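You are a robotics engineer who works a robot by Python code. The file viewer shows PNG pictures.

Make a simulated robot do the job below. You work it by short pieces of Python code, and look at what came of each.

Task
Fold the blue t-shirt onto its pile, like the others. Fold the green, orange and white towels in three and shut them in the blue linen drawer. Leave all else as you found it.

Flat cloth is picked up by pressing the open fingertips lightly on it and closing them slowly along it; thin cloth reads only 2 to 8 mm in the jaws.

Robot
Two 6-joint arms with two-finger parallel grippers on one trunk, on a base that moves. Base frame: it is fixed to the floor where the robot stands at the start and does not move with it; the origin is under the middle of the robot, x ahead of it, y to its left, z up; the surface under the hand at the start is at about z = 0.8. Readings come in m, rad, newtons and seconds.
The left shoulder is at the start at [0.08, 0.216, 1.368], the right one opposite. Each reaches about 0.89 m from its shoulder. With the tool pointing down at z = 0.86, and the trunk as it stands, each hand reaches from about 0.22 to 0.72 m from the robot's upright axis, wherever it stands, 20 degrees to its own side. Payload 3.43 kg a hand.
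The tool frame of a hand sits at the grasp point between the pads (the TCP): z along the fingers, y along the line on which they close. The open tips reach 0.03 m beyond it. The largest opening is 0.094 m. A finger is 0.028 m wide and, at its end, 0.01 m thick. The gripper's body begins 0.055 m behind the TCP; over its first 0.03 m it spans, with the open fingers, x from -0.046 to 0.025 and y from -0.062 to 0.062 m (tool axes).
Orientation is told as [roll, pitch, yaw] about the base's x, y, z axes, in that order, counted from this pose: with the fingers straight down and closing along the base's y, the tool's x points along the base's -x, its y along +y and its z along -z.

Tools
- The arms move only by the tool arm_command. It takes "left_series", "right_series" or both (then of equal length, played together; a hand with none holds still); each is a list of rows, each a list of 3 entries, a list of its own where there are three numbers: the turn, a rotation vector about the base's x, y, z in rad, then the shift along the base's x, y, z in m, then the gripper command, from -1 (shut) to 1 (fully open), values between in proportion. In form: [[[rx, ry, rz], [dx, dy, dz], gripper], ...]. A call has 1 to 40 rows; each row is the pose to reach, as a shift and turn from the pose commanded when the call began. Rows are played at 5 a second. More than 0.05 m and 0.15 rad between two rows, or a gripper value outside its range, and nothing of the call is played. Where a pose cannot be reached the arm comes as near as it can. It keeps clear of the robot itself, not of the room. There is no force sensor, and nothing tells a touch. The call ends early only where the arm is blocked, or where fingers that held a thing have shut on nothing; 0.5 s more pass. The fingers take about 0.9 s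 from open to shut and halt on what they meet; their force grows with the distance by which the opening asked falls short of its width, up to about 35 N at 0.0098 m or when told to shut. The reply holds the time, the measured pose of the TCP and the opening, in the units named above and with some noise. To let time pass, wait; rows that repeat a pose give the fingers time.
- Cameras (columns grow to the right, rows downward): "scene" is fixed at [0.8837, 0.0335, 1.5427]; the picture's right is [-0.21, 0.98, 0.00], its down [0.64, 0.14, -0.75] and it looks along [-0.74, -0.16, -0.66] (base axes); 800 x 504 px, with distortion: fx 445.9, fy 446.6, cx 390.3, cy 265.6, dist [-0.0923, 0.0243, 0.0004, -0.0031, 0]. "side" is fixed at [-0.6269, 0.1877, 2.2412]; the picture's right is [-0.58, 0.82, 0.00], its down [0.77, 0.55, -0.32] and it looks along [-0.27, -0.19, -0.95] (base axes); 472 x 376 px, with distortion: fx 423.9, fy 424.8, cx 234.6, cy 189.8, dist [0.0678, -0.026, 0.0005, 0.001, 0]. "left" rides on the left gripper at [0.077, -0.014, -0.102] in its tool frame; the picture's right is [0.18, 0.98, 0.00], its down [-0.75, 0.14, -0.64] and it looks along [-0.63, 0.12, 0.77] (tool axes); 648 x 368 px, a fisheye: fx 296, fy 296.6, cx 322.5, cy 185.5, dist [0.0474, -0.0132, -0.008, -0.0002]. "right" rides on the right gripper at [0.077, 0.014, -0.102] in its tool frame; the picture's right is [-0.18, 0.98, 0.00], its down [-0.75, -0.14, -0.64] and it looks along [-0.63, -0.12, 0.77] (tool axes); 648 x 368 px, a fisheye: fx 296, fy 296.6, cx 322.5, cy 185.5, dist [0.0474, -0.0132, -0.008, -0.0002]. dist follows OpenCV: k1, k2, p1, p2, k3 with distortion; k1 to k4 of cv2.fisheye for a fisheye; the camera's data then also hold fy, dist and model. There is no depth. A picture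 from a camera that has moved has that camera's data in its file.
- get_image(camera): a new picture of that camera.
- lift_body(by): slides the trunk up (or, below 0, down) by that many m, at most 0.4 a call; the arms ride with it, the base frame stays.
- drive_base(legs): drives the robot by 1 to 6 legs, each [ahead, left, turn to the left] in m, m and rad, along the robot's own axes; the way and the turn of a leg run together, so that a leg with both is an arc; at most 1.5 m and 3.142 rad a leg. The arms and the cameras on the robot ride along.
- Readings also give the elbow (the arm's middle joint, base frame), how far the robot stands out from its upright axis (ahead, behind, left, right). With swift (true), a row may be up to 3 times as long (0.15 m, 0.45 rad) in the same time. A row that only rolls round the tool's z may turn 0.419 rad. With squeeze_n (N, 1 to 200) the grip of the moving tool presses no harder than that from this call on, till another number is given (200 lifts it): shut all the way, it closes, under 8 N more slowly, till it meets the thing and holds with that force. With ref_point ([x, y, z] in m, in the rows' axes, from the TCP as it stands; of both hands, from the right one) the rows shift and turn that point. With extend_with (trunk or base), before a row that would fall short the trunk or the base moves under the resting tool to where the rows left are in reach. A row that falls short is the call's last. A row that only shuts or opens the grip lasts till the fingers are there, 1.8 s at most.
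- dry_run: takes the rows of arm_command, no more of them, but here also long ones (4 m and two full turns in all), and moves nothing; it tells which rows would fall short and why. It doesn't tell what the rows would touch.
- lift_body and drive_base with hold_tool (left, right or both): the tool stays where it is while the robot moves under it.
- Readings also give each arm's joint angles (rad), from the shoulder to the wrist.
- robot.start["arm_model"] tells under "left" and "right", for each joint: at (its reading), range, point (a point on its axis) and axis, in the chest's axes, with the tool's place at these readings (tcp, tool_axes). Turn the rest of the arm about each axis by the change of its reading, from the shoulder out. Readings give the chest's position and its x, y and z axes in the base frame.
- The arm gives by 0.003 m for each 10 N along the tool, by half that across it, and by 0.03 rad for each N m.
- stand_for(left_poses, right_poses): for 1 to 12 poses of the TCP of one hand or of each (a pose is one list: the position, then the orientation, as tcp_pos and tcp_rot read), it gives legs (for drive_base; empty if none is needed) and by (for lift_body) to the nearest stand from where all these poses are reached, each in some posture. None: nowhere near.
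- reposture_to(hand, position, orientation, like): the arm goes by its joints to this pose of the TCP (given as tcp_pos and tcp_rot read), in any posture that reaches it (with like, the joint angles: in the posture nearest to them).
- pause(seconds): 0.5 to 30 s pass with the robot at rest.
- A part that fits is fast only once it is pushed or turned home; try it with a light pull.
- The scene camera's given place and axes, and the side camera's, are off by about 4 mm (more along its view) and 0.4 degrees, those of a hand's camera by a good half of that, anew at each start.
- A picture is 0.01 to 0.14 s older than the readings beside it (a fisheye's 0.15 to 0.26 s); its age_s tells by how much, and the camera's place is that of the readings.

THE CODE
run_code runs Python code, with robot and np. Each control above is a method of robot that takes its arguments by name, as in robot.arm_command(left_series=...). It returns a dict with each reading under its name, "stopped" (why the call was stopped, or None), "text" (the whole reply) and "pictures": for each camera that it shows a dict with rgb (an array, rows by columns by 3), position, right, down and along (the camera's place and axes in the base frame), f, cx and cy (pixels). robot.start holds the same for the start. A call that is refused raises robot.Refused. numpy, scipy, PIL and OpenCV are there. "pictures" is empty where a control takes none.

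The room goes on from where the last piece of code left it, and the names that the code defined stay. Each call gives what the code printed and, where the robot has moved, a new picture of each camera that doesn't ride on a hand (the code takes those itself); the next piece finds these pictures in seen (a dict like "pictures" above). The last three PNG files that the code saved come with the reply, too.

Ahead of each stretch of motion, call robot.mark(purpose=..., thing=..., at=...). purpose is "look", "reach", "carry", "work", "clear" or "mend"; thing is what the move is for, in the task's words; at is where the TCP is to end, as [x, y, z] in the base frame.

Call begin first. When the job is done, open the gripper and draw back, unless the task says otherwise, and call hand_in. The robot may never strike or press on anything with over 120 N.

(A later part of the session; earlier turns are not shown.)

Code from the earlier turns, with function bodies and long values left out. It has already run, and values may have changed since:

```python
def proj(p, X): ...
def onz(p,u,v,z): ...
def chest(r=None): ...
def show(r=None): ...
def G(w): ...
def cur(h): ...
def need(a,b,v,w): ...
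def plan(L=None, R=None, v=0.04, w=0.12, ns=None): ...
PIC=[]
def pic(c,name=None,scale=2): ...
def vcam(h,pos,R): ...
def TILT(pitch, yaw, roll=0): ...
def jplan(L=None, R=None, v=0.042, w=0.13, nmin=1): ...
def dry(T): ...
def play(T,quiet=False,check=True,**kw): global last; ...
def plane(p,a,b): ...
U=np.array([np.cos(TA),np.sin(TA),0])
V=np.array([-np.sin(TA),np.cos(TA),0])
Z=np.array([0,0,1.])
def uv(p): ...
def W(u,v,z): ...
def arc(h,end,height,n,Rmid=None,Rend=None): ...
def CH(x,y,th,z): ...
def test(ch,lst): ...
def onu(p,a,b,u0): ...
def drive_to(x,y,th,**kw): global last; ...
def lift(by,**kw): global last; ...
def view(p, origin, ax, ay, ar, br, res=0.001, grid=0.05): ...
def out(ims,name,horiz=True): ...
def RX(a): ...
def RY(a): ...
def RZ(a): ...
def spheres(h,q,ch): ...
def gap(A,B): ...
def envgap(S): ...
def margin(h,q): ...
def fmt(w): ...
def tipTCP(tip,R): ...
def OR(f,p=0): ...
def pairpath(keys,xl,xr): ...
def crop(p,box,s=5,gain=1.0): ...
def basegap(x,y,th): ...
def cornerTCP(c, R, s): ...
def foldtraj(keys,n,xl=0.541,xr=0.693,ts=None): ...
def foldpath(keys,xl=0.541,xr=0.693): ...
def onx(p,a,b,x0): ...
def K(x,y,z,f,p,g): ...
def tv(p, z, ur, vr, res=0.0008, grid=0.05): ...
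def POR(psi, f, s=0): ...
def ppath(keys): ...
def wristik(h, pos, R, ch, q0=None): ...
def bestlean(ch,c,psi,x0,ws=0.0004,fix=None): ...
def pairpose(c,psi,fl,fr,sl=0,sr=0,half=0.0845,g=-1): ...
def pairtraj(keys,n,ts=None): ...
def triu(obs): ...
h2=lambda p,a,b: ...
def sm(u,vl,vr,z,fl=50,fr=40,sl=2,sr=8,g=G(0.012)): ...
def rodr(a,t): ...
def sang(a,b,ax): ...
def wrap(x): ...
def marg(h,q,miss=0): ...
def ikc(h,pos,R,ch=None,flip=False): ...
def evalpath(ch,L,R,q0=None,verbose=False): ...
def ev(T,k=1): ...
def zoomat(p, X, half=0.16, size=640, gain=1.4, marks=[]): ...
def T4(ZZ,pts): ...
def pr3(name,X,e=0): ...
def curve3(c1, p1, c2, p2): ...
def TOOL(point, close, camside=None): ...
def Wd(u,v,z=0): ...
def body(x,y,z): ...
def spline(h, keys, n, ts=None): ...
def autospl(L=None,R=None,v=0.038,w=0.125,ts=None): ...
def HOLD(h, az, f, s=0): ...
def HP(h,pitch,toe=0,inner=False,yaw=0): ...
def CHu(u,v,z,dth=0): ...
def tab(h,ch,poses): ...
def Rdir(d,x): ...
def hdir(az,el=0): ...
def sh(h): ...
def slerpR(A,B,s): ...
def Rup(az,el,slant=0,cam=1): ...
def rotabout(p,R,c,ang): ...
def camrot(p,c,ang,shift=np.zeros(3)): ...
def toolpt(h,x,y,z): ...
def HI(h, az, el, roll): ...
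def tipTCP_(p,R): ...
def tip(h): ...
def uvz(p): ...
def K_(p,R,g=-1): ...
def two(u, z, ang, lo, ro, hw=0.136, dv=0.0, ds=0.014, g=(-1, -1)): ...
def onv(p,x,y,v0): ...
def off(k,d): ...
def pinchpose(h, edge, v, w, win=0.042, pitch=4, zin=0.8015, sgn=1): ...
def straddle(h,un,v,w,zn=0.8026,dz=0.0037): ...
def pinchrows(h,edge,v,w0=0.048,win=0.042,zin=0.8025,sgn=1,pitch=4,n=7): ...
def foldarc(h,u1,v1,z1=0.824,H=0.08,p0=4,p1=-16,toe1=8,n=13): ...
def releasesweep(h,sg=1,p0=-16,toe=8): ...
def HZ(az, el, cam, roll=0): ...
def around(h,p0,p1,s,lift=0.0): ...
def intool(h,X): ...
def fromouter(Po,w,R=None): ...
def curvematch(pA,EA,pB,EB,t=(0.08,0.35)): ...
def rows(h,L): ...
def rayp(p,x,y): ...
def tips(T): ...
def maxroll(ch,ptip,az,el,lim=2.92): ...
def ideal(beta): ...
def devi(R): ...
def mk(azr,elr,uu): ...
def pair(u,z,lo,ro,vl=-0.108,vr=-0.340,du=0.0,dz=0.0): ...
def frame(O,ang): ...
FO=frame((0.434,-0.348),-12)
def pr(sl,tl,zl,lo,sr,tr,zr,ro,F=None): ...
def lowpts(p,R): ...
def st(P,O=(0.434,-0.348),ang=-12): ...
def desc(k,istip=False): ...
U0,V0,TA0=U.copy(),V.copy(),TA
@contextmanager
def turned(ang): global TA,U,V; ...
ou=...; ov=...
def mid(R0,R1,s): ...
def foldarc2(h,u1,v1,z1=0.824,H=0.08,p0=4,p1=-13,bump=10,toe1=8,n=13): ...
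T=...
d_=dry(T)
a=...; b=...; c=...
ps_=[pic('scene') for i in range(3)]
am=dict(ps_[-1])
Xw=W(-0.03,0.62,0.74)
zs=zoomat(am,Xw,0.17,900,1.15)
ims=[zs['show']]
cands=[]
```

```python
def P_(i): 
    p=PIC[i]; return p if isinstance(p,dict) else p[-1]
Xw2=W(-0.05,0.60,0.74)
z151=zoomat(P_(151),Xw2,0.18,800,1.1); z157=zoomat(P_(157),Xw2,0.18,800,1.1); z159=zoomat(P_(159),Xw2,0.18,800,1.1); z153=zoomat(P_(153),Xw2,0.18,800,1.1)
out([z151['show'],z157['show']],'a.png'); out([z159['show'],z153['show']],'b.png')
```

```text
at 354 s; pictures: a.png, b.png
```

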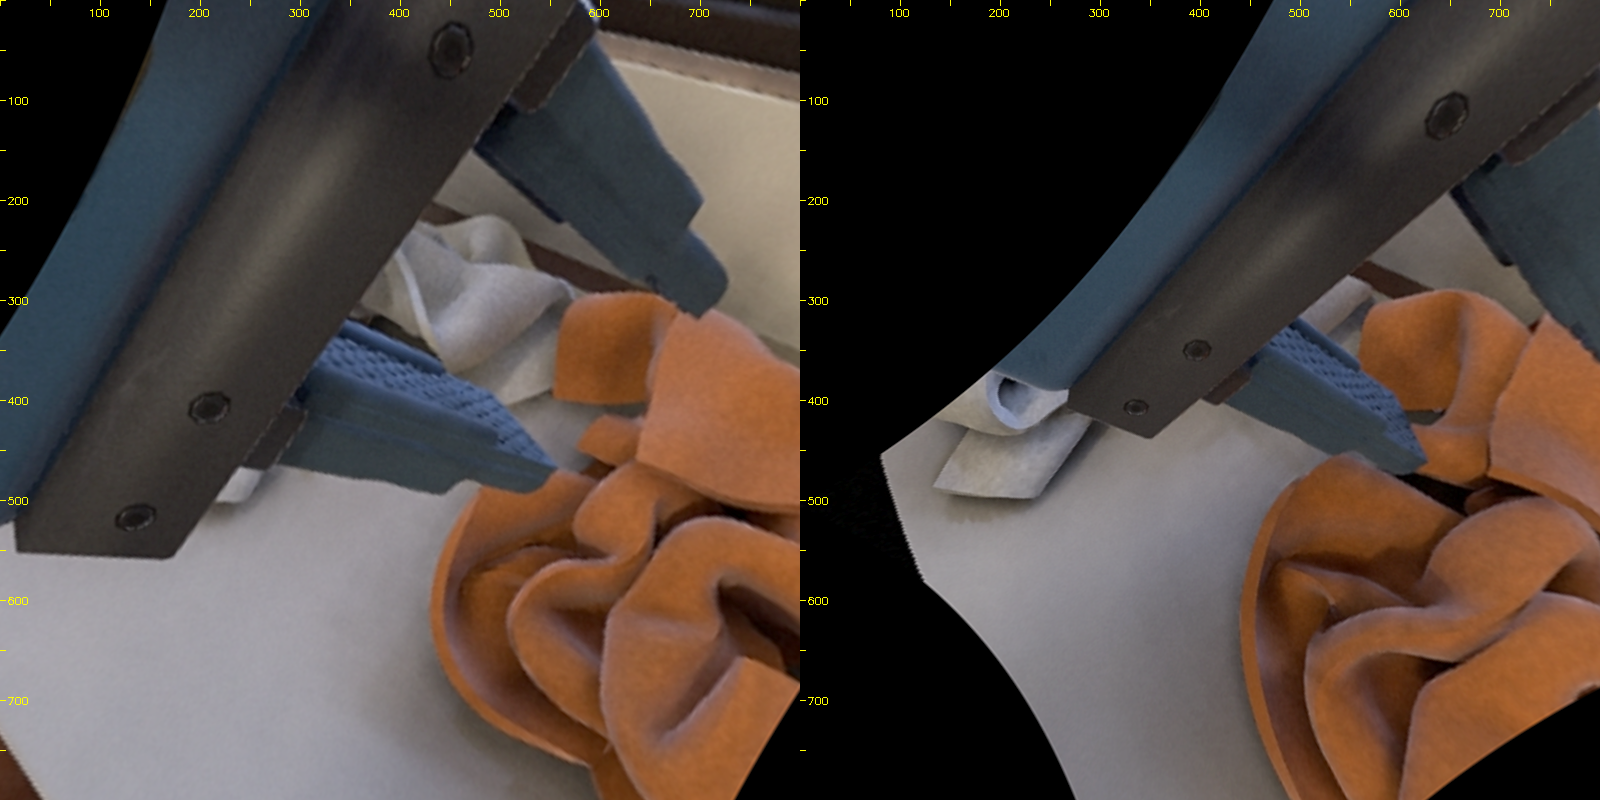

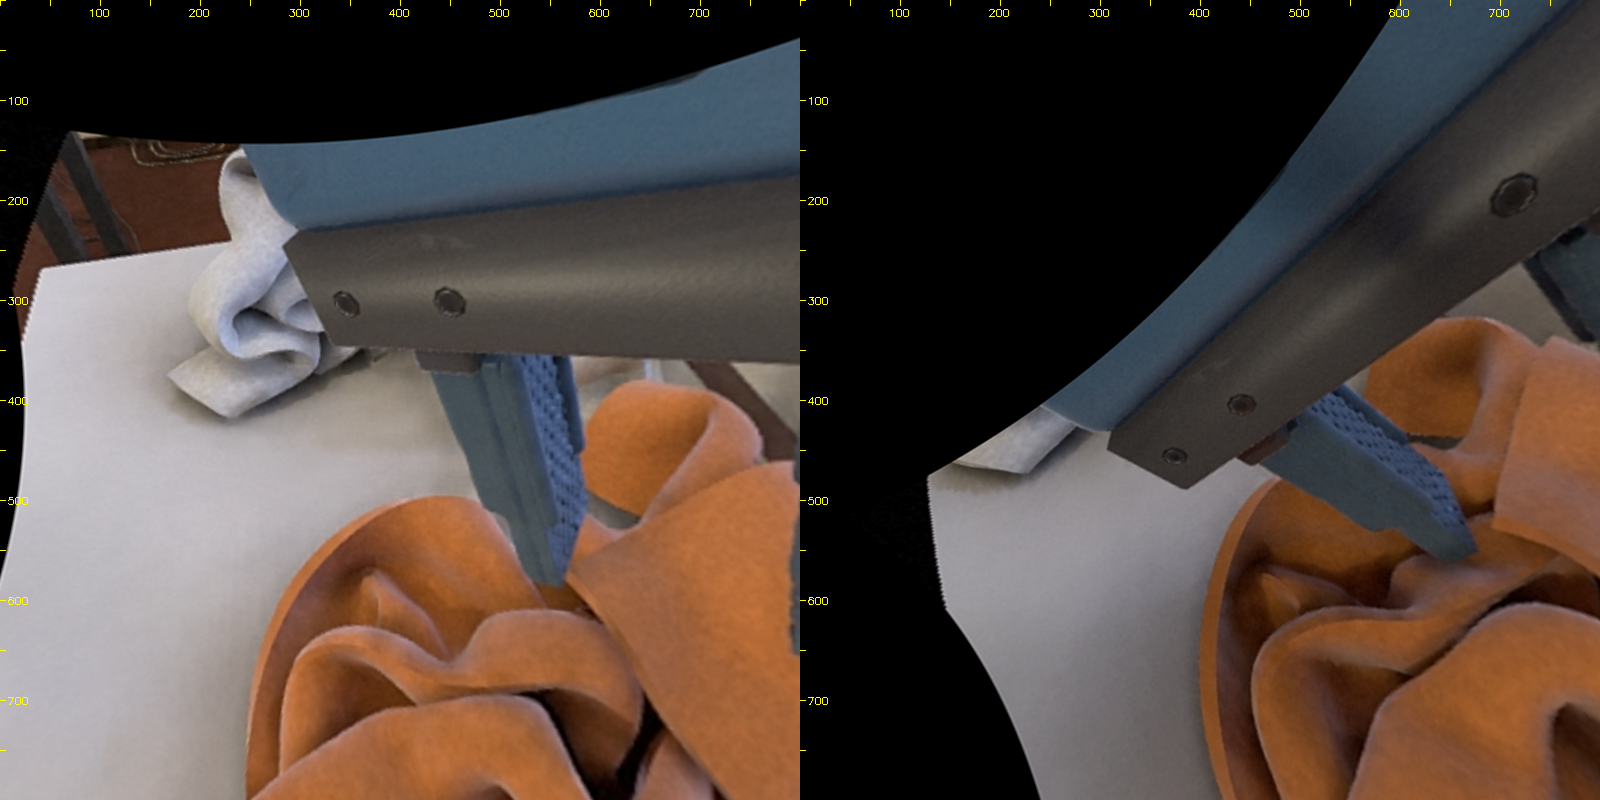

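```python
print('c1',triu([(zs,89,484),(z159,168,378),(z157,134,488)]), triu([(z159,168,378),(z157,134,488)]))
print('c1b',triu([(zs,176,509),(z159,229,417),(z157,235,498),(z153,222,474)]))
print('edge end',triu([(zs,130,437),(z159,212,345),(z157,168,428)]))
print('flat',uvz(onz(zs,473,498,0.717)),uvz(onz(zs,620,497,0.717)),uvz(onz(zs,478,447,0.717)),uvz(onz(z151,470,405,0.717)))
Xc=W(-0.06,0.52,0.73)
out([zoomat(P_(159),Xc,0.07,800,1.1)['show'],zoomat(P_(157),Xc,0.07,800,1.1)['show']],'a.png')
```

```text
c1 (array([-0.0983,  0.4968,  0.7277]), array([ -9.4, -14.5,   3.3,   6.3,   6.9,   4.4])) (array([-0.1004,  0.496 ,  0.7301]), array([-0.1,  0.3, -0. , -0.4]))
c1b (array([-0.0733,  0.5229,  0.7208]), array([-6. , -8.7,  3. ,  4.1, -1.1, -0. ,  3.2,  3.4]))
edge end (array([-0.1104,  0.52  ,  0.7338]), array([ -7.9, -14.6,   3.1,   5. ,   5.7,   6.3]))
flat [-0.025  0.628  0.717] [0.    0.678 0.717] [-0.052  0.644  0.717] [-0.036  0.637  0.717]
at 354 s; pictures: a.png
```

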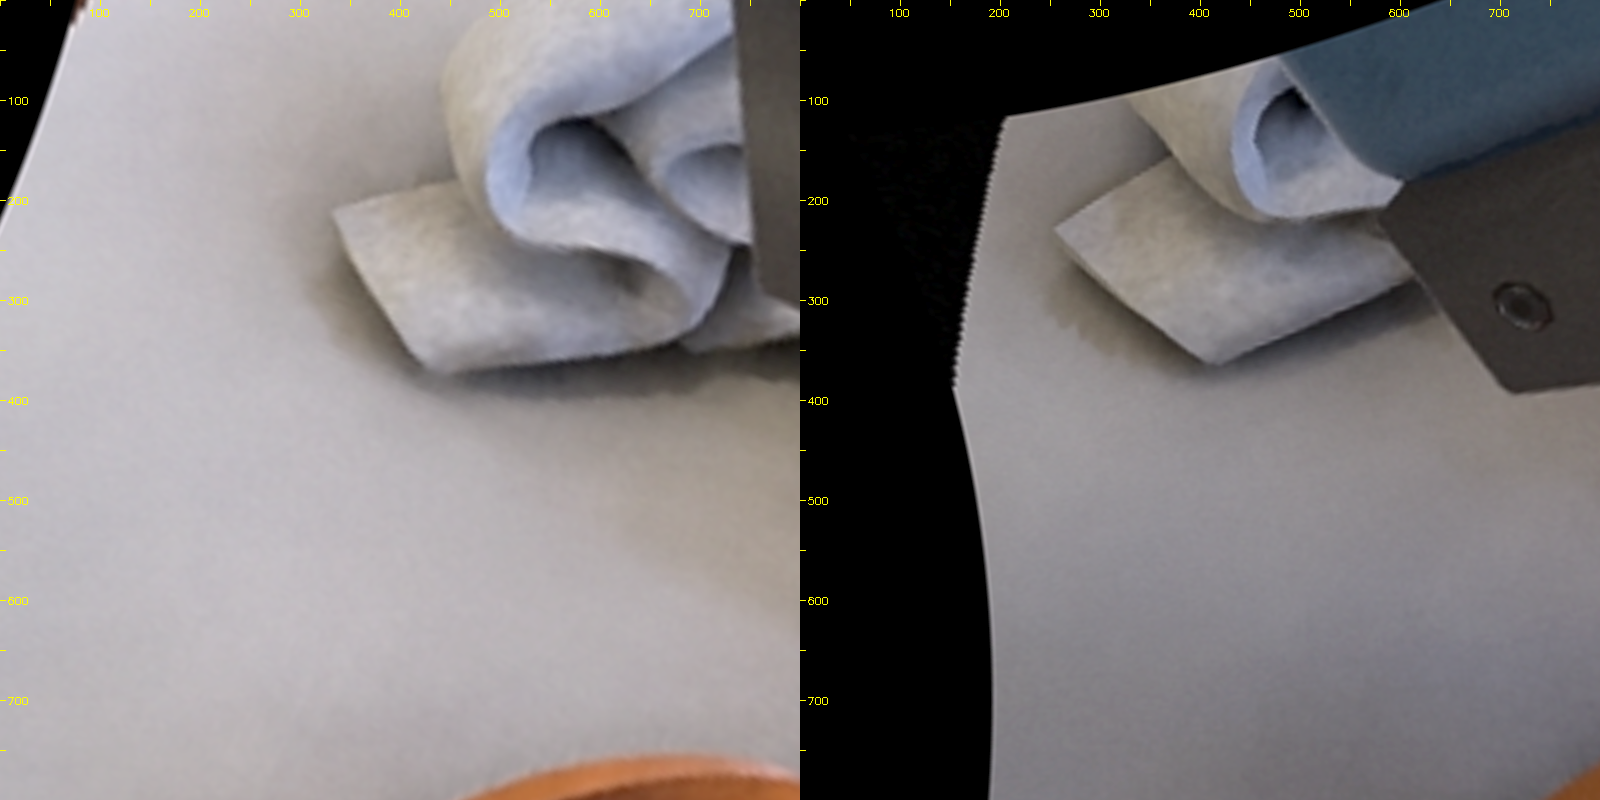

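```python
g8=G(0.008)
def hookkeys(h):
    t=0.262 if h=='left' else 0.032; sf=0.306 if h=='left' else 0.313
    ks=[]
    with turned(-12):
        ks.append(K_(W(ou+sf+0.028,ov+t,0.858),HP(h,13,8,True),G(0.022)))
        ks.append(K_(W(ou+sf+0.032,ov+t,0.822),HP(h,14,8,True),g8))
        ks.append(K_(W(ou+sf+0.022,ov+t,0.8085),HP(h,14,8,True),g8))
    # the packet's far-edge centre goes from c0 to c1 while it turns from -12 to 0 degrees
    c0=np.array(uv(FO(0.3095,0.147,0))); c1=np.array([0.518,-0.238])
    for s in (0.12,0.35,0.6,0.82,1.0):
        ang=-10.7*(1-min(1,s*1.25)); cc=c0+(c1-c0)*s
        with turned(ang):
            cu,cv=uv(cc[0]*U0+cc[1]*V0)
            pt=14-7*s
            ks.append(K_(W(cu+0.015,cv+(t-0.147),0.8055+0.003*(1-s)),HP(h,pt,8,True),g8))
    return ks
KL,KR=hookkeys('left'),hookkeys('right')
T=autospl(L=KL,R=KR,v=0.019,w=0.1)
print(ev(T),dry(T))
for l,r in tips(T): print(uvz(l),uvz(r))
```

```text
21 rows err 0.000 marg 0.27 gap 0.065 env 0.042 side every row is in reach
[ 0.798 -0.15   0.887] [ 0.759 -0.392  0.887]
[ 0.809 -0.158  0.873] [ 0.768 -0.389  0.873]
[ 0.815 -0.161  0.858] [ 0.774 -0.388  0.858]
[ 0.818 -0.162  0.84 ] [ 0.777 -0.388  0.84 ]
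[ 0.819 -0.162  0.822] [ 0.778 -0.388  0.822]
[ 0.808 -0.16   0.808] [ 0.767 -0.386  0.808]
[ 0.791 -0.157  0.808] [ 0.752 -0.384  0.808]
[ 0.772 -0.154  0.808] [ 0.735 -0.381  0.808]
[ 0.753 -0.151  0.808] [ 0.72  -0.379  0.808]
[ 0.735 -0.149  0.808] [ 0.705 -0.377  0.808]
[ 0.717 -0.146  0.808] [ 0.691 -0.375  0.808]
[ 0.698 -0.144  0.807] [ 0.676 -0.373  0.807]
[ 0.68  -0.142  0.807] [ 0.661 -0.371  0.807]
[ 0.662 -0.139  0.807] [ 0.646 -0.369  0.807]
[ 0.643 -0.137  0.807] [ 0.632 -0.366  0.807]
[ 0.625 -0.134  0.807] [ 0.617 -0.364  0.807]
[ 0.607 -0.132  0.806] [ 0.602 -0.362  0.806]
[ 0.588 -0.13   0.806] [ 0.587 -0.36   0.806]
[ 0.57  -0.128  0.806] [ 0.57  -0.358  0.806]
[ 0.551 -0.125  0.806] [ 0.552 -0.355  0.806]
[ 0.533 -0.123  0.806] [ 0.533 -0.353  0.806]
at 354 s; pictures: scene, side
```

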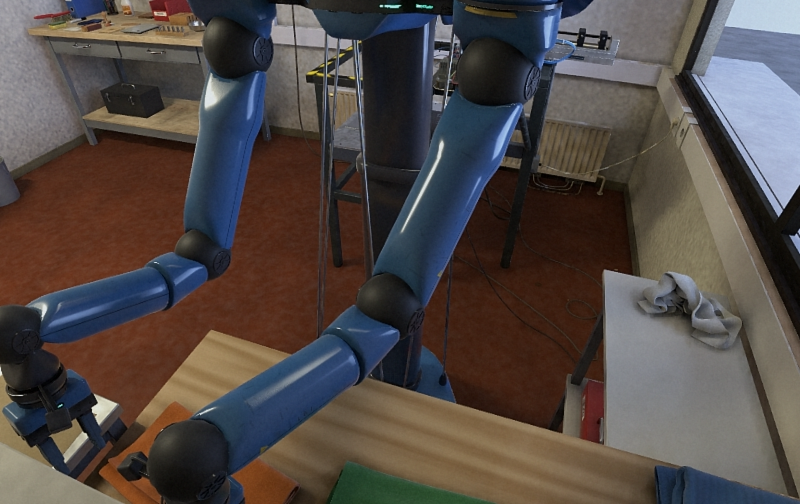

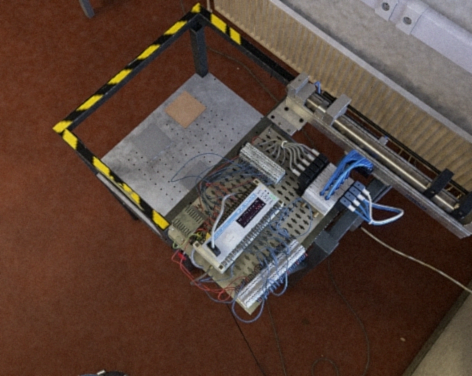

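```python
robot.mark(purpose='carry',thing='orange towel',at=[float(x) for x in T['right'][-1][0]])
play(T)
a=pic('scene'); b=pic('left','b.png'); c=pic('right','c.png')
out([zoomat(a,W(0.46,-0.23,0.82),0.2,1000,1.8)['show']],'a.png')
```

```text
t 358.5 stopped None base [0.1114, -0.1539, -0.137] chest z 1.3477
  left [0.5102, -0.1849, 0.8346] [-7.1  7.9 81.5] w 0.0082 q [-0.517, -0.056, 0.0, 1.908, 0.059, -1.676, 2.094] err [ 0.4  0.7 -0.4]
  right [0.4795, -0.4215, 0.8344] [  7.1   7.8 -96.3] w 0.0086 q [0.096, -0.166, 0.0, 2.016, 0.152, -1.74, 1.492] err [ 0.2  0.5 -0.6]
at 359 s; pictures: scene, side, b.png, c.png, a.png
```

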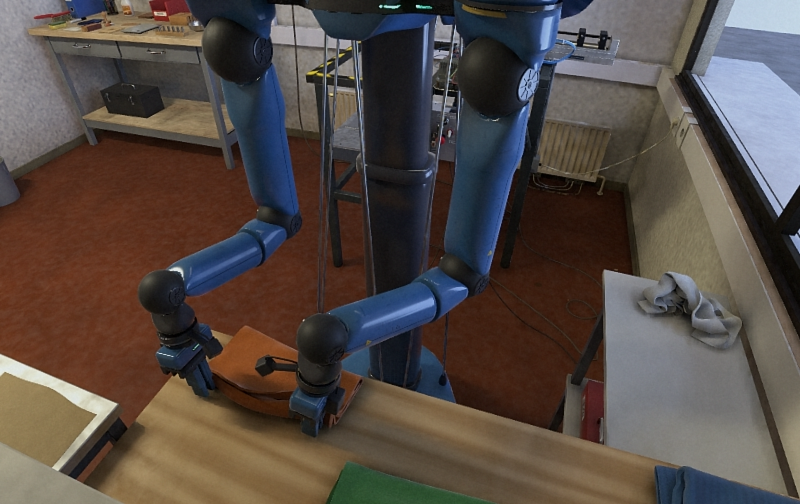

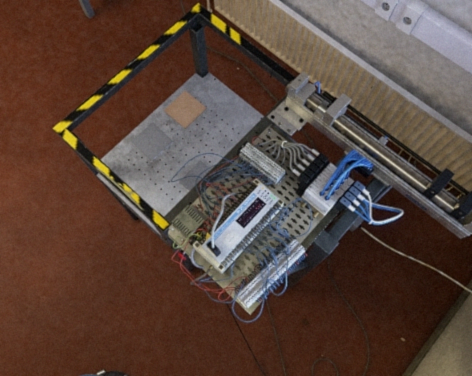

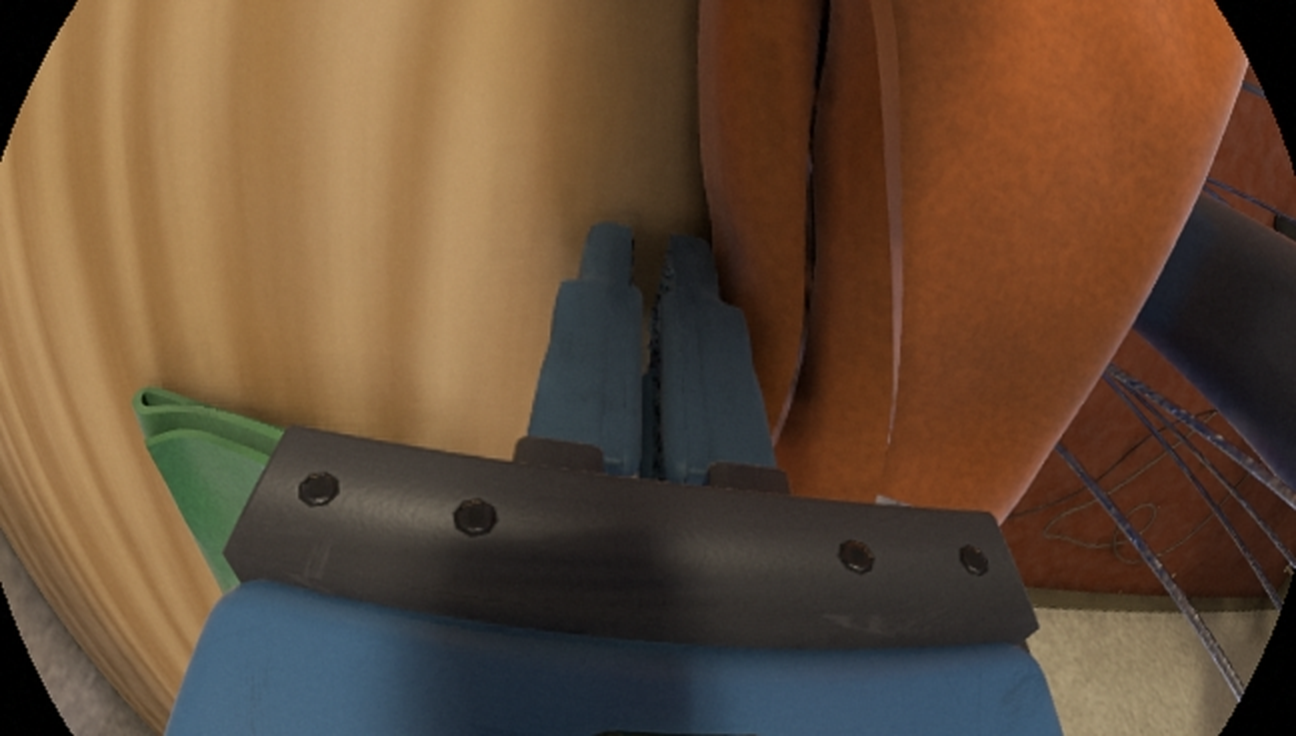

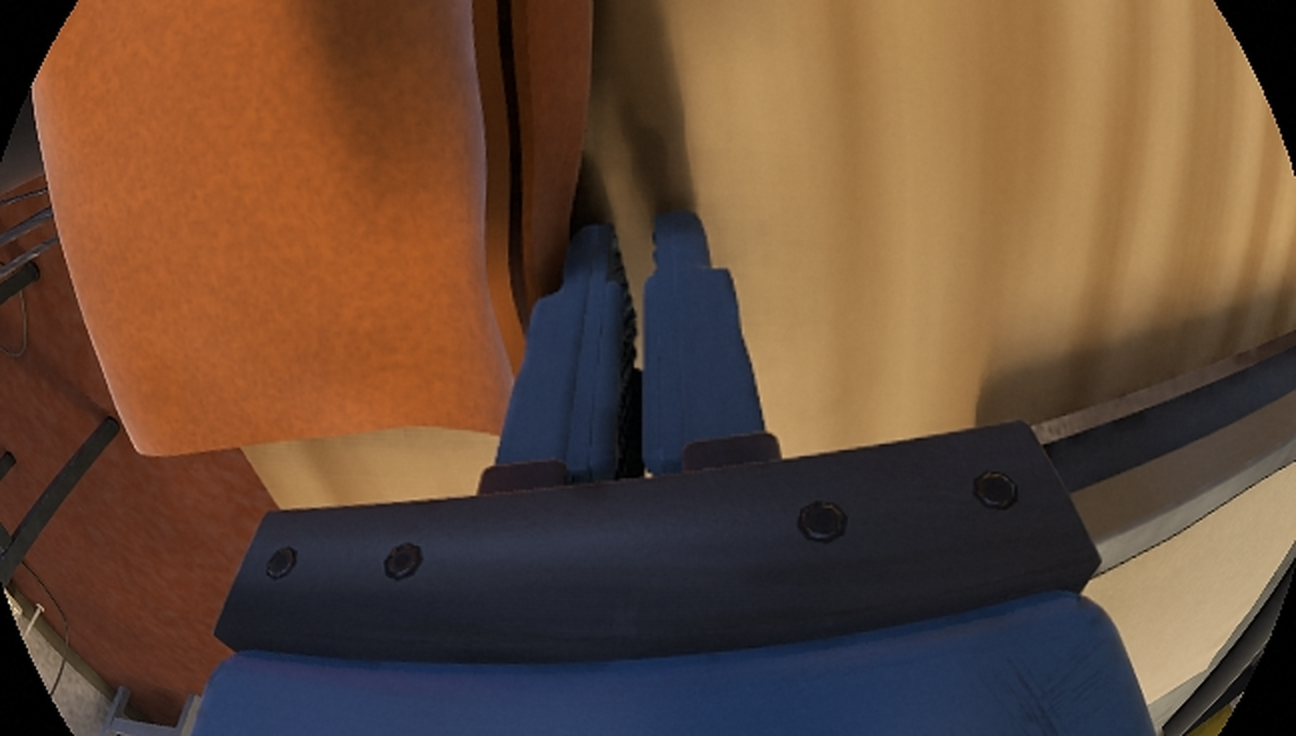

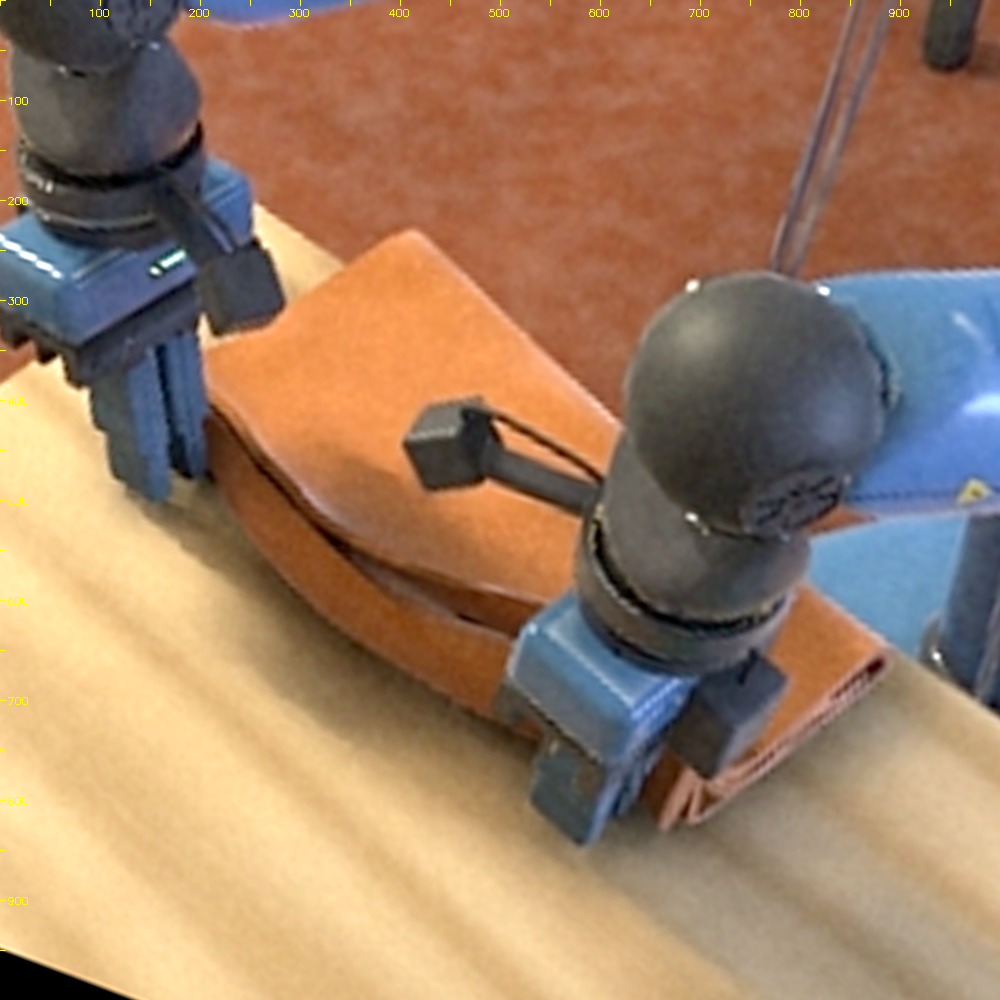

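```python
def avgpic(cam,n=4):
    ps_=[pic(cam) for i in range(n)]
    am=dict(ps_[-1]); am['rgb']=np.clip(np.mean([p['rgb'].astype(float) for p in ps_],0),0,255).astype(np.uint8); return am
am=avgpic('scene'); bm=avgpic('left',2); cm=avgpic('right',2)
z1=zoomat(am,W(0.46,-0.085,0.815),0.07,900,2.0); z2=zoomat(am,W(0.50,-0.28,0.82),0.09,900,2.0)
out([z1['show'],z2['show']],'a.png')
zb=zoomat(bm,W(0.48,-0.15,0.825),0.09,800,1.9); zc=zoomat(cm,W(0.48,-0.33,0.825),0.09,800,1.9)
out([zb['show'],zc['show']],'b.png')
```

```text
at 359 s; pictures: a.png, b.png
```

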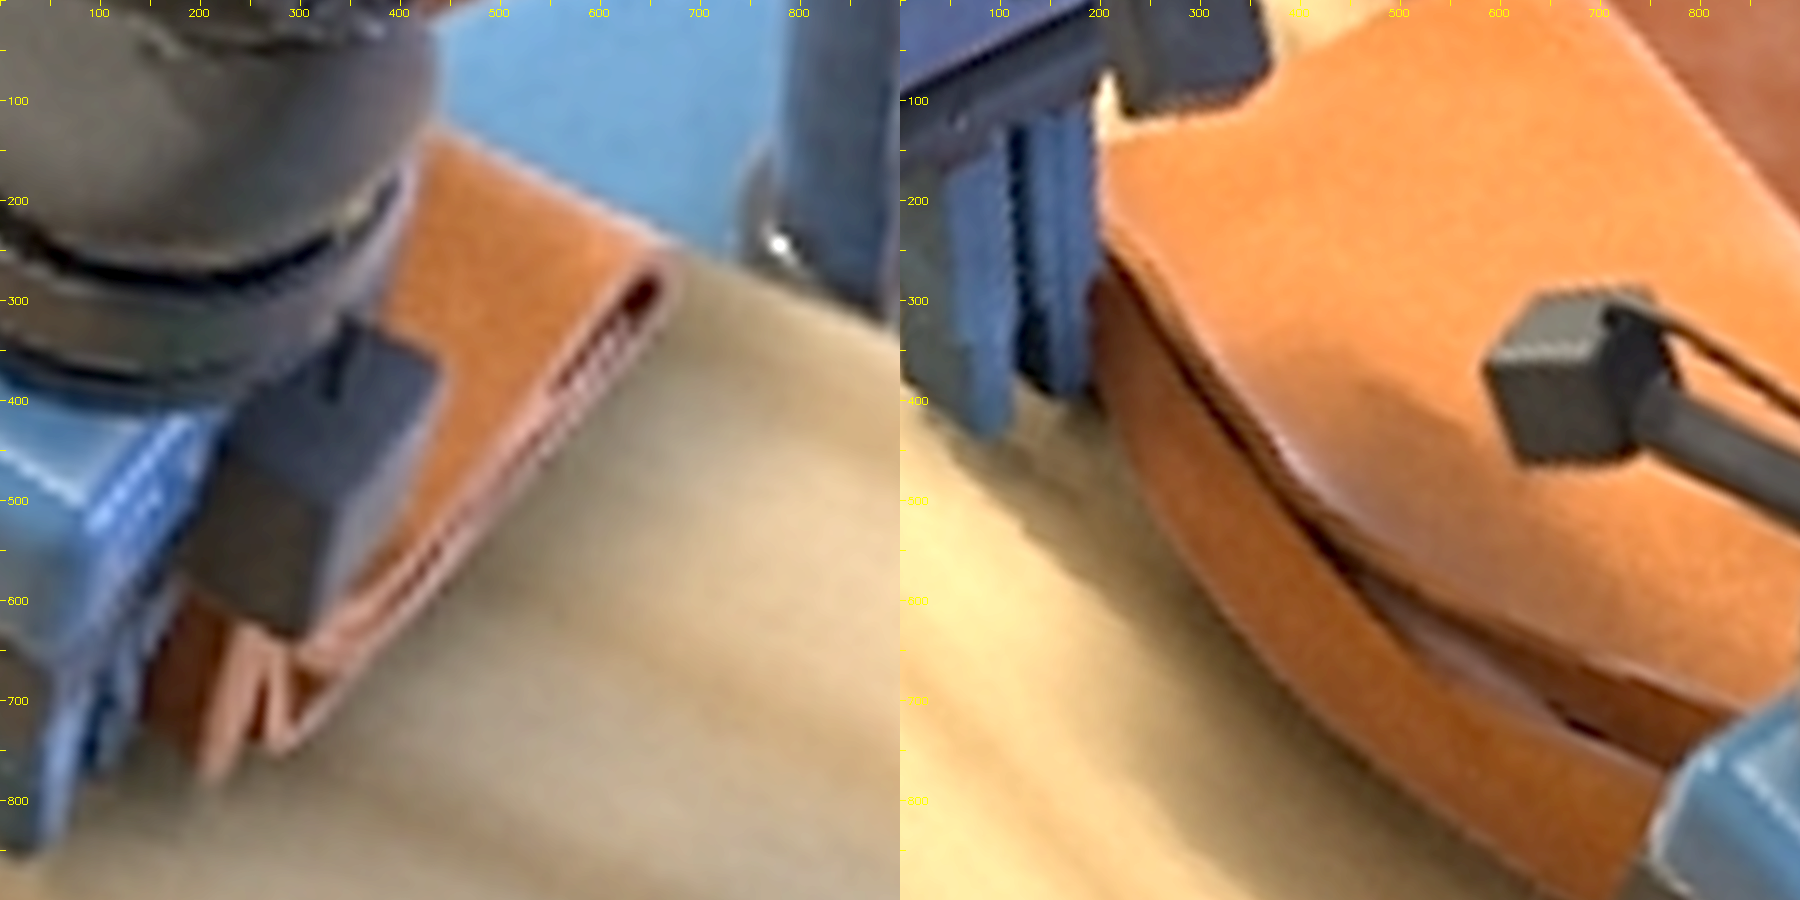

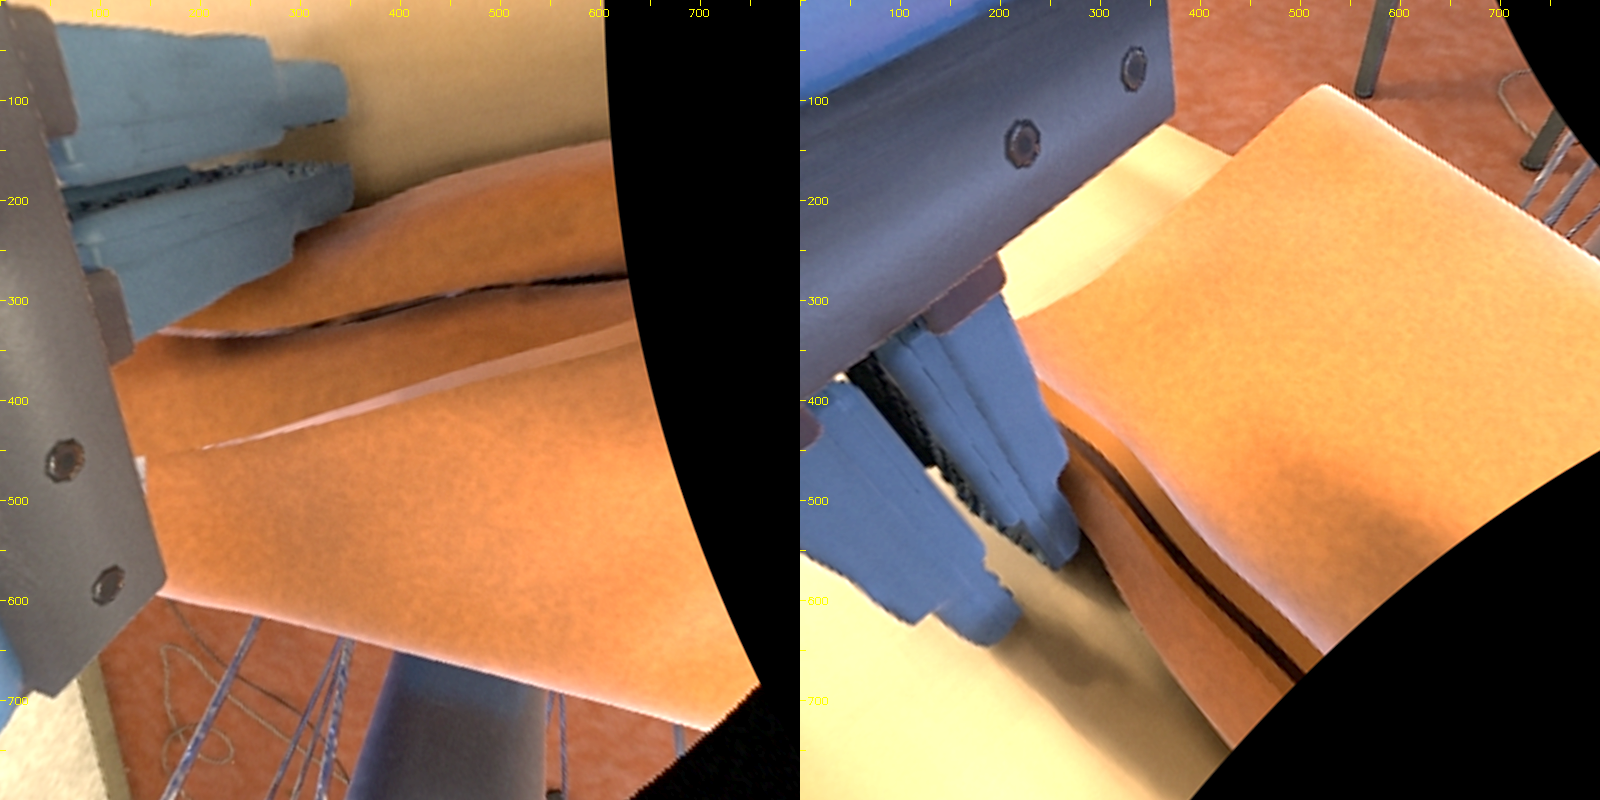

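```python
KL=[K_(tip('left')+Wd(0.035,0,0.004),HP('left',7,8,True),G(0.02)),K_(tip('left')+Wd(0.05,0,0.05),HP('left',7,8,True),G(0.045))]
KR=[K_(tip('right')+Wd(0.035,0,0.004),HP('right',7,8,True),G(0.02)),K_(tip('right')+Wd(0.05,0,0.05),HP('right',7,8,True),G(0.045))]
T=autospl(L=KL,R=KR,v=0.022)
print(ev(T),dry(T))
robot.mark(purpose='mend',thing='orange towel',at=[float(x) for x in T['right'][-1][0]])
bP,cP=bm,cm
play(T)
am=avgpic('scene',3); b=pic('left','b.png'); c=pic('right','c.png')
out([zoomat(am,W(0.46,-0.23,0.82),0.2,900,1.8)['show'],zoomat(am,W(0.46,-0.085,0.815),0.07,900,2.0)['show']],'a.png')
```

```text
4 rows err 0.000 marg 0.11 gap 0.065 env 0.080 table every row is in reach
t 359.9 stopped None base [0.1113, -0.1539, -0.137] chest z 1.3477
  left [0.5595, -0.1916, 0.8842] [-6.9  7.9 81.6] w 0.0449 q [-0.45, 0.096, 0.0, 1.894, 0.075, -1.82, 2.042] err [ 0.1  0.4 -0.8]
  right [0.529, -0.4283, 0.8841] [  6.7   7.7 -96.3] w 0.0452 q [0.08, 0.007, 0.0, 2.0, 0.154, -1.901, 1.531] err [ 0.1  0.1 -0.9]
at 360 s; pictures: scene, side, b.png, c.png, a.png
```

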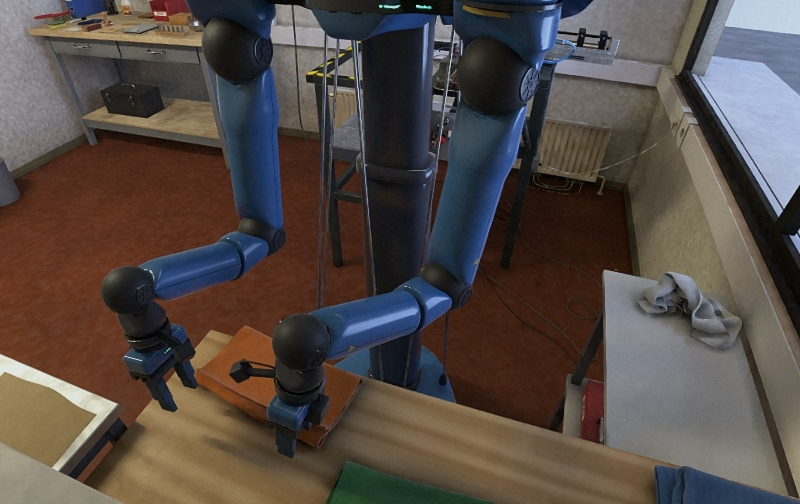

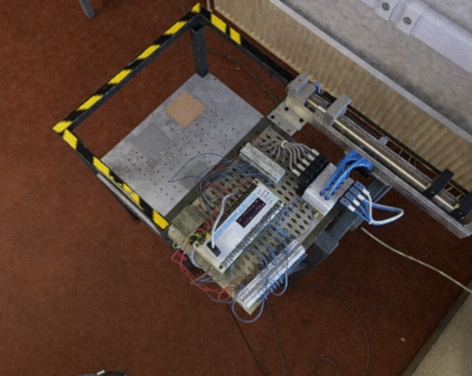

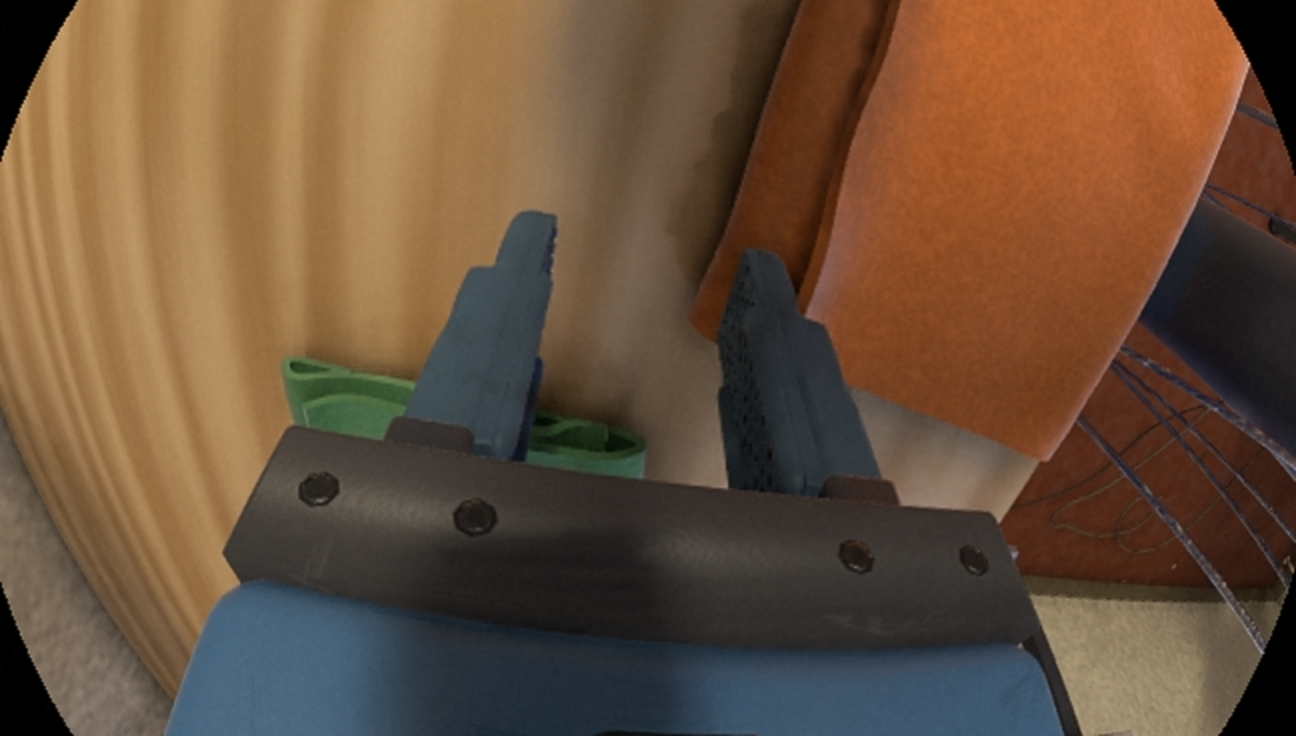

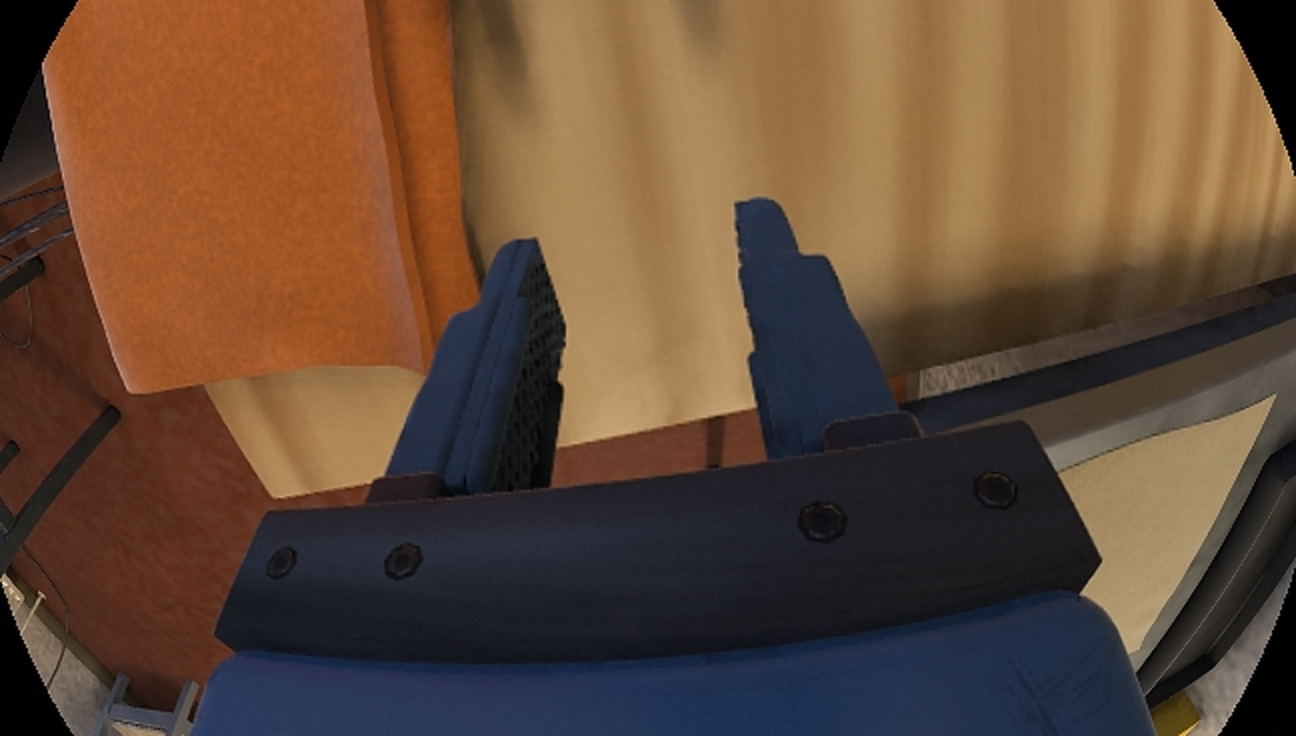

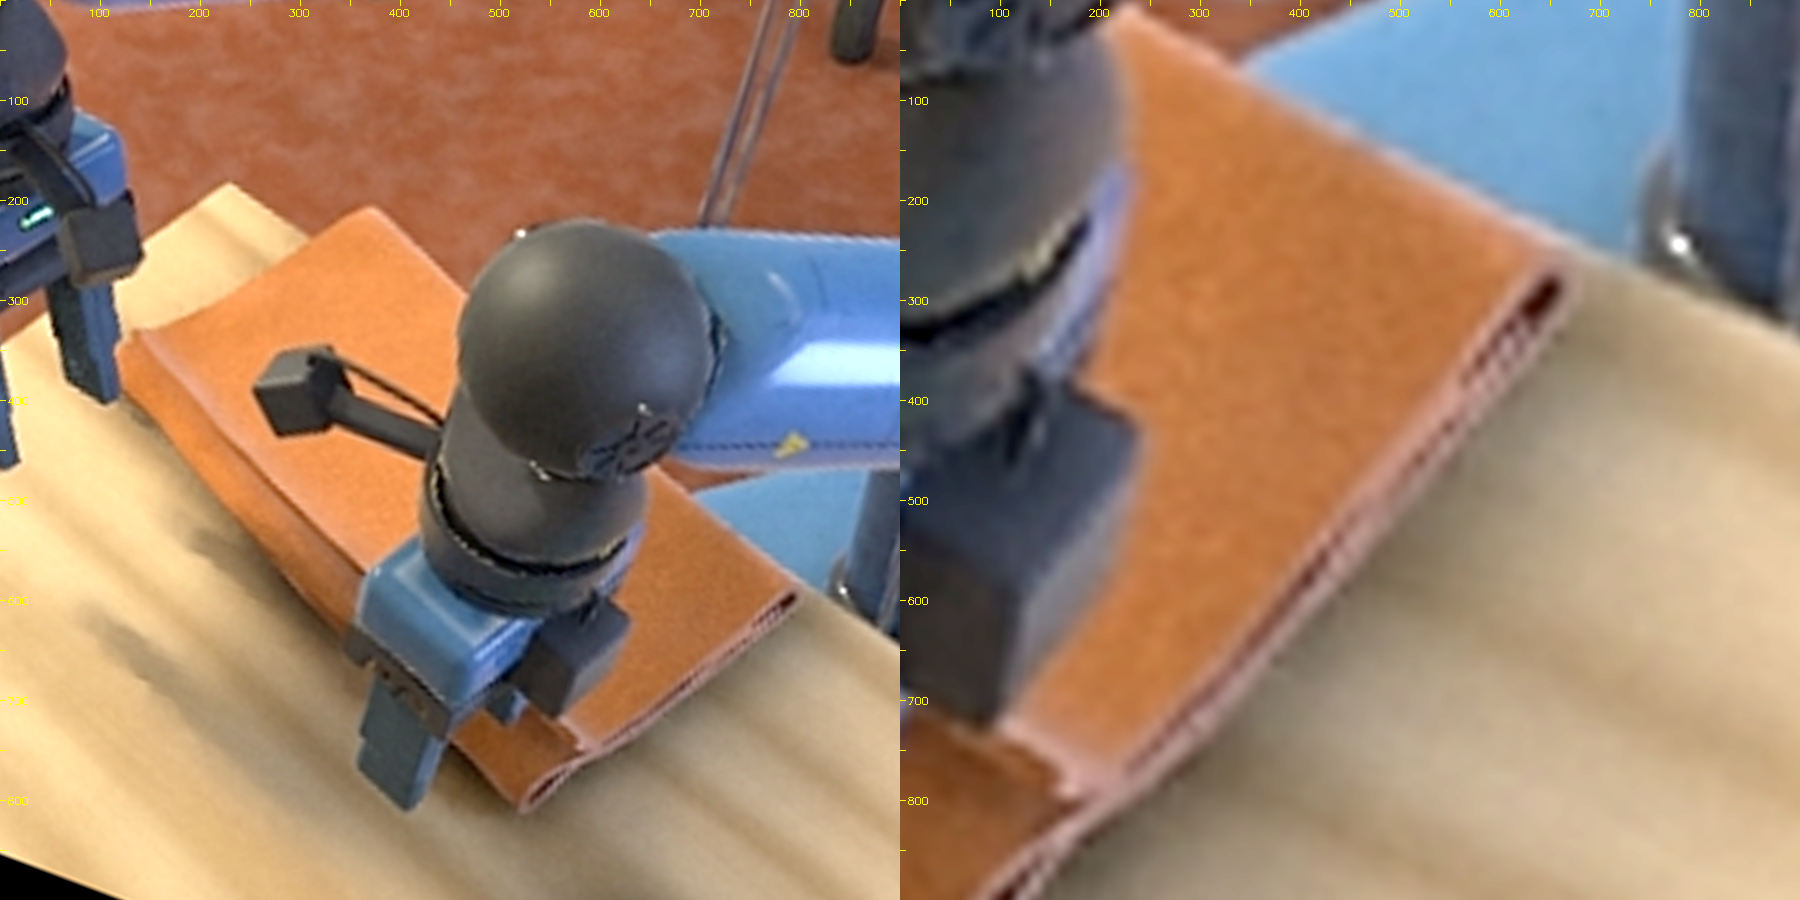

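```python
for n,p,x,y,z in [('L far',b,346,161,0.812),('L end',b,423,193,0.815),('L end',b,480,213,0.815),('L near',b,523,230,0.815),('R near',c,65,196,0.815),('R end',c,175,183,0.815),('R far',c,238,140,0.812)]:
    print(n,uvz(onz(p,x,y,z)))
zz=zoomat(am,W(0.46,-0.23,0.82),0.2,900,1.8)
print('scene L',uvz(onz(zz,523,810,0.806)),uvz(onz(zz,690,692,0.803)),uvz(onz(zz,802,597,0.81)))
with turned(-90):
    eu,ev_=uv(0.470*U0-0.087*V0); print(eu,ev_)
    PL=pinchrows('left',eu,ev_,w0=0.056,win=0.048,zin=0.810,pitch=9,n=7)
for k in PL: print(desc(k))
tab('left',chest(),[('pre',PL[0][0],PL[0][1]),('end',PL[-1][0]+0.36*V-0.027*U+0.012*Z,PL[0][1]),('mid',PL[-1][0]+0.17*V-0.027*U+0.012*Z,PL[0][1])])
```

```text
L far [ 0.565 -0.091  0.812]
L end [ 0.504 -0.08   0.815]
L end [ 0.452 -0.074  0.815]
L near [ 0.401 -0.066  0.815]
R near [ 0.359 -0.365  0.815]
R end [ 0.472 -0.379  0.815]
R far [ 0.528 -0.36   0.812]
scene L [ 0.566 -0.093  0.806] [ 0.477 -0.079  0.803] [ 0.412 -0.07   0.81 ]
0.087 0.47
tip [ 0.47   -0.1073  0.8096] d [ 0.   -0.16 -0.99] x [-1. -0.  0.] w 0.0560
tip [ 0.47   -0.1073  0.8056] d [ 0.   -0.16 -0.99] x [-1. -0.  0.] w 0.0560
tip [ 0.47   -0.1095  0.806 ] d [ 0.   -0.16 -0.99] x [-1. -0.  0.] w 0.0486
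tip [ 0.47   -0.1132  0.8065] d [ 0.   -0.16 -0.99] x [-1. -0.  0.] w 0.0411
tip [ 0.47   -0.1169  0.8071] d [ 0.   -0.16 -0.99] x [-1. -0.  0.] w 0.0337
tip [ 0.47   -0.1206  0.8077] d [ 0.   -0.16 -0.99] x [-1. -0.  0.] w 0.0263
tip [ 0.47   -0.1242  0.8083] d [ 0.   -0.16 -0.99] x [-1. -0.  0.] w 0.0189
tip [ 0.47   -0.1279  0.8089] d [ 0.   -0.16 -0.99] x [-1. -0.  0.] w 0.0114
tip [ 0.47   -0.1316  0.8095] d [ 0.   -0.16 -0.99] x [-1. -0.  0.] w 0.0000
tip [ 0.47   -0.132   0.8095] d [ 0.   -0.16 -0.99] x [-1. -0.  0.] w 0.0000
  pre      [-0.52 -0.16  0.    2.03  0.14 -1.79  0.56] miss 0.000 marg 0.22 env 0.083 table | flip [-3.    1.79 -2.58] -0.14
  end      [ 0.7  -0.15  0.    2.06  0.13 -2.   -0.65] miss 0.000 marg 0.00 env 0.095 table | flip [-3.01  2.    2.5 ] -0.15
  mid      [ 0.   -0.35  0.    2.22  0.16 -1.87  0.06] miss 0.000 marg 0.14 env 0.095 table | flip [-2.98  1.87 -3.09] -0.11
at 360 s; pictures: none, as the robot has not moved
```

```python
with turned(-98.5):
    eu,ev_=uv(0.483*U0-0.078*V0)
    PL=pinchrows('left',eu,ev_,w0=0.056,win=0.047,zin=0.8103,pitch=8.5,n=7)
k0=PL[0]
R0=cur('left')[1]; t0=tip('left'); t1=k0[0]+0.03*k0[1][:,2]
T=autospl(L=[K_(0.45*t0+0.55*t1+Z*0.028,mid(R0,k0[1],0.5),G(0.052)),K_(t1+Z*0.028,mid(R0,k0[1],0.92),k0[2]),k0],v=0.024,w=0.13)
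T['left']+=PL[1:]
print(ev(T),dry(T)); print([float(uvz(k[0]+0.03*k[1][:,2])[2]) for k in T['left']])
robot.mark(purpose='reach',thing='orange towel',at=[float(x) for x in PL[-1][0]])
play(T)
am=avgpic('scene',2); b=pic('left','b.png')
out([zoomat(am,W(0.46,-0.2,0.82),0.18,900,1.8)['show'],zoomat(am,tip('left'),0.07,900,2.0)['show']],'a.png')
```

```text
23 rows err 0.000 marg 0.09 gap 0.069 env 0.080 table every row is in reach
[0.857, 0.857, 0.858, 0.858, 0.859, 0.859, 0.859, 0.858, 0.856, 0.853, 0.849, 0.843, 0.835, 0.81, 0.806, 0.806, 0.807, 0.808, 0.808, 0.809, 0.809, 0.81, 0.81]
t 365.0 stopped None base [0.1114, -0.1539, -0.137] chest z 1.3478
  left [0.4579, -0.1766, 0.8409] [ -8.4   0.2 -16.1] w 0.0094 q [-0.545, -0.106, 0.0, 1.983, 0.141, -1.82, 0.436] err [-0.3  0.7  1.4]
  right [0.528, -0.428, 0.8843] [  6.7   7.7 -96.3] w 0.0452 q [0.08, 0.007, 0.0, 1.998, 0.154, -1.899, 1.531] err [-0.9  0.4 -0.7]
at 365 s; pictures: scene, side, b.png, a.png
```

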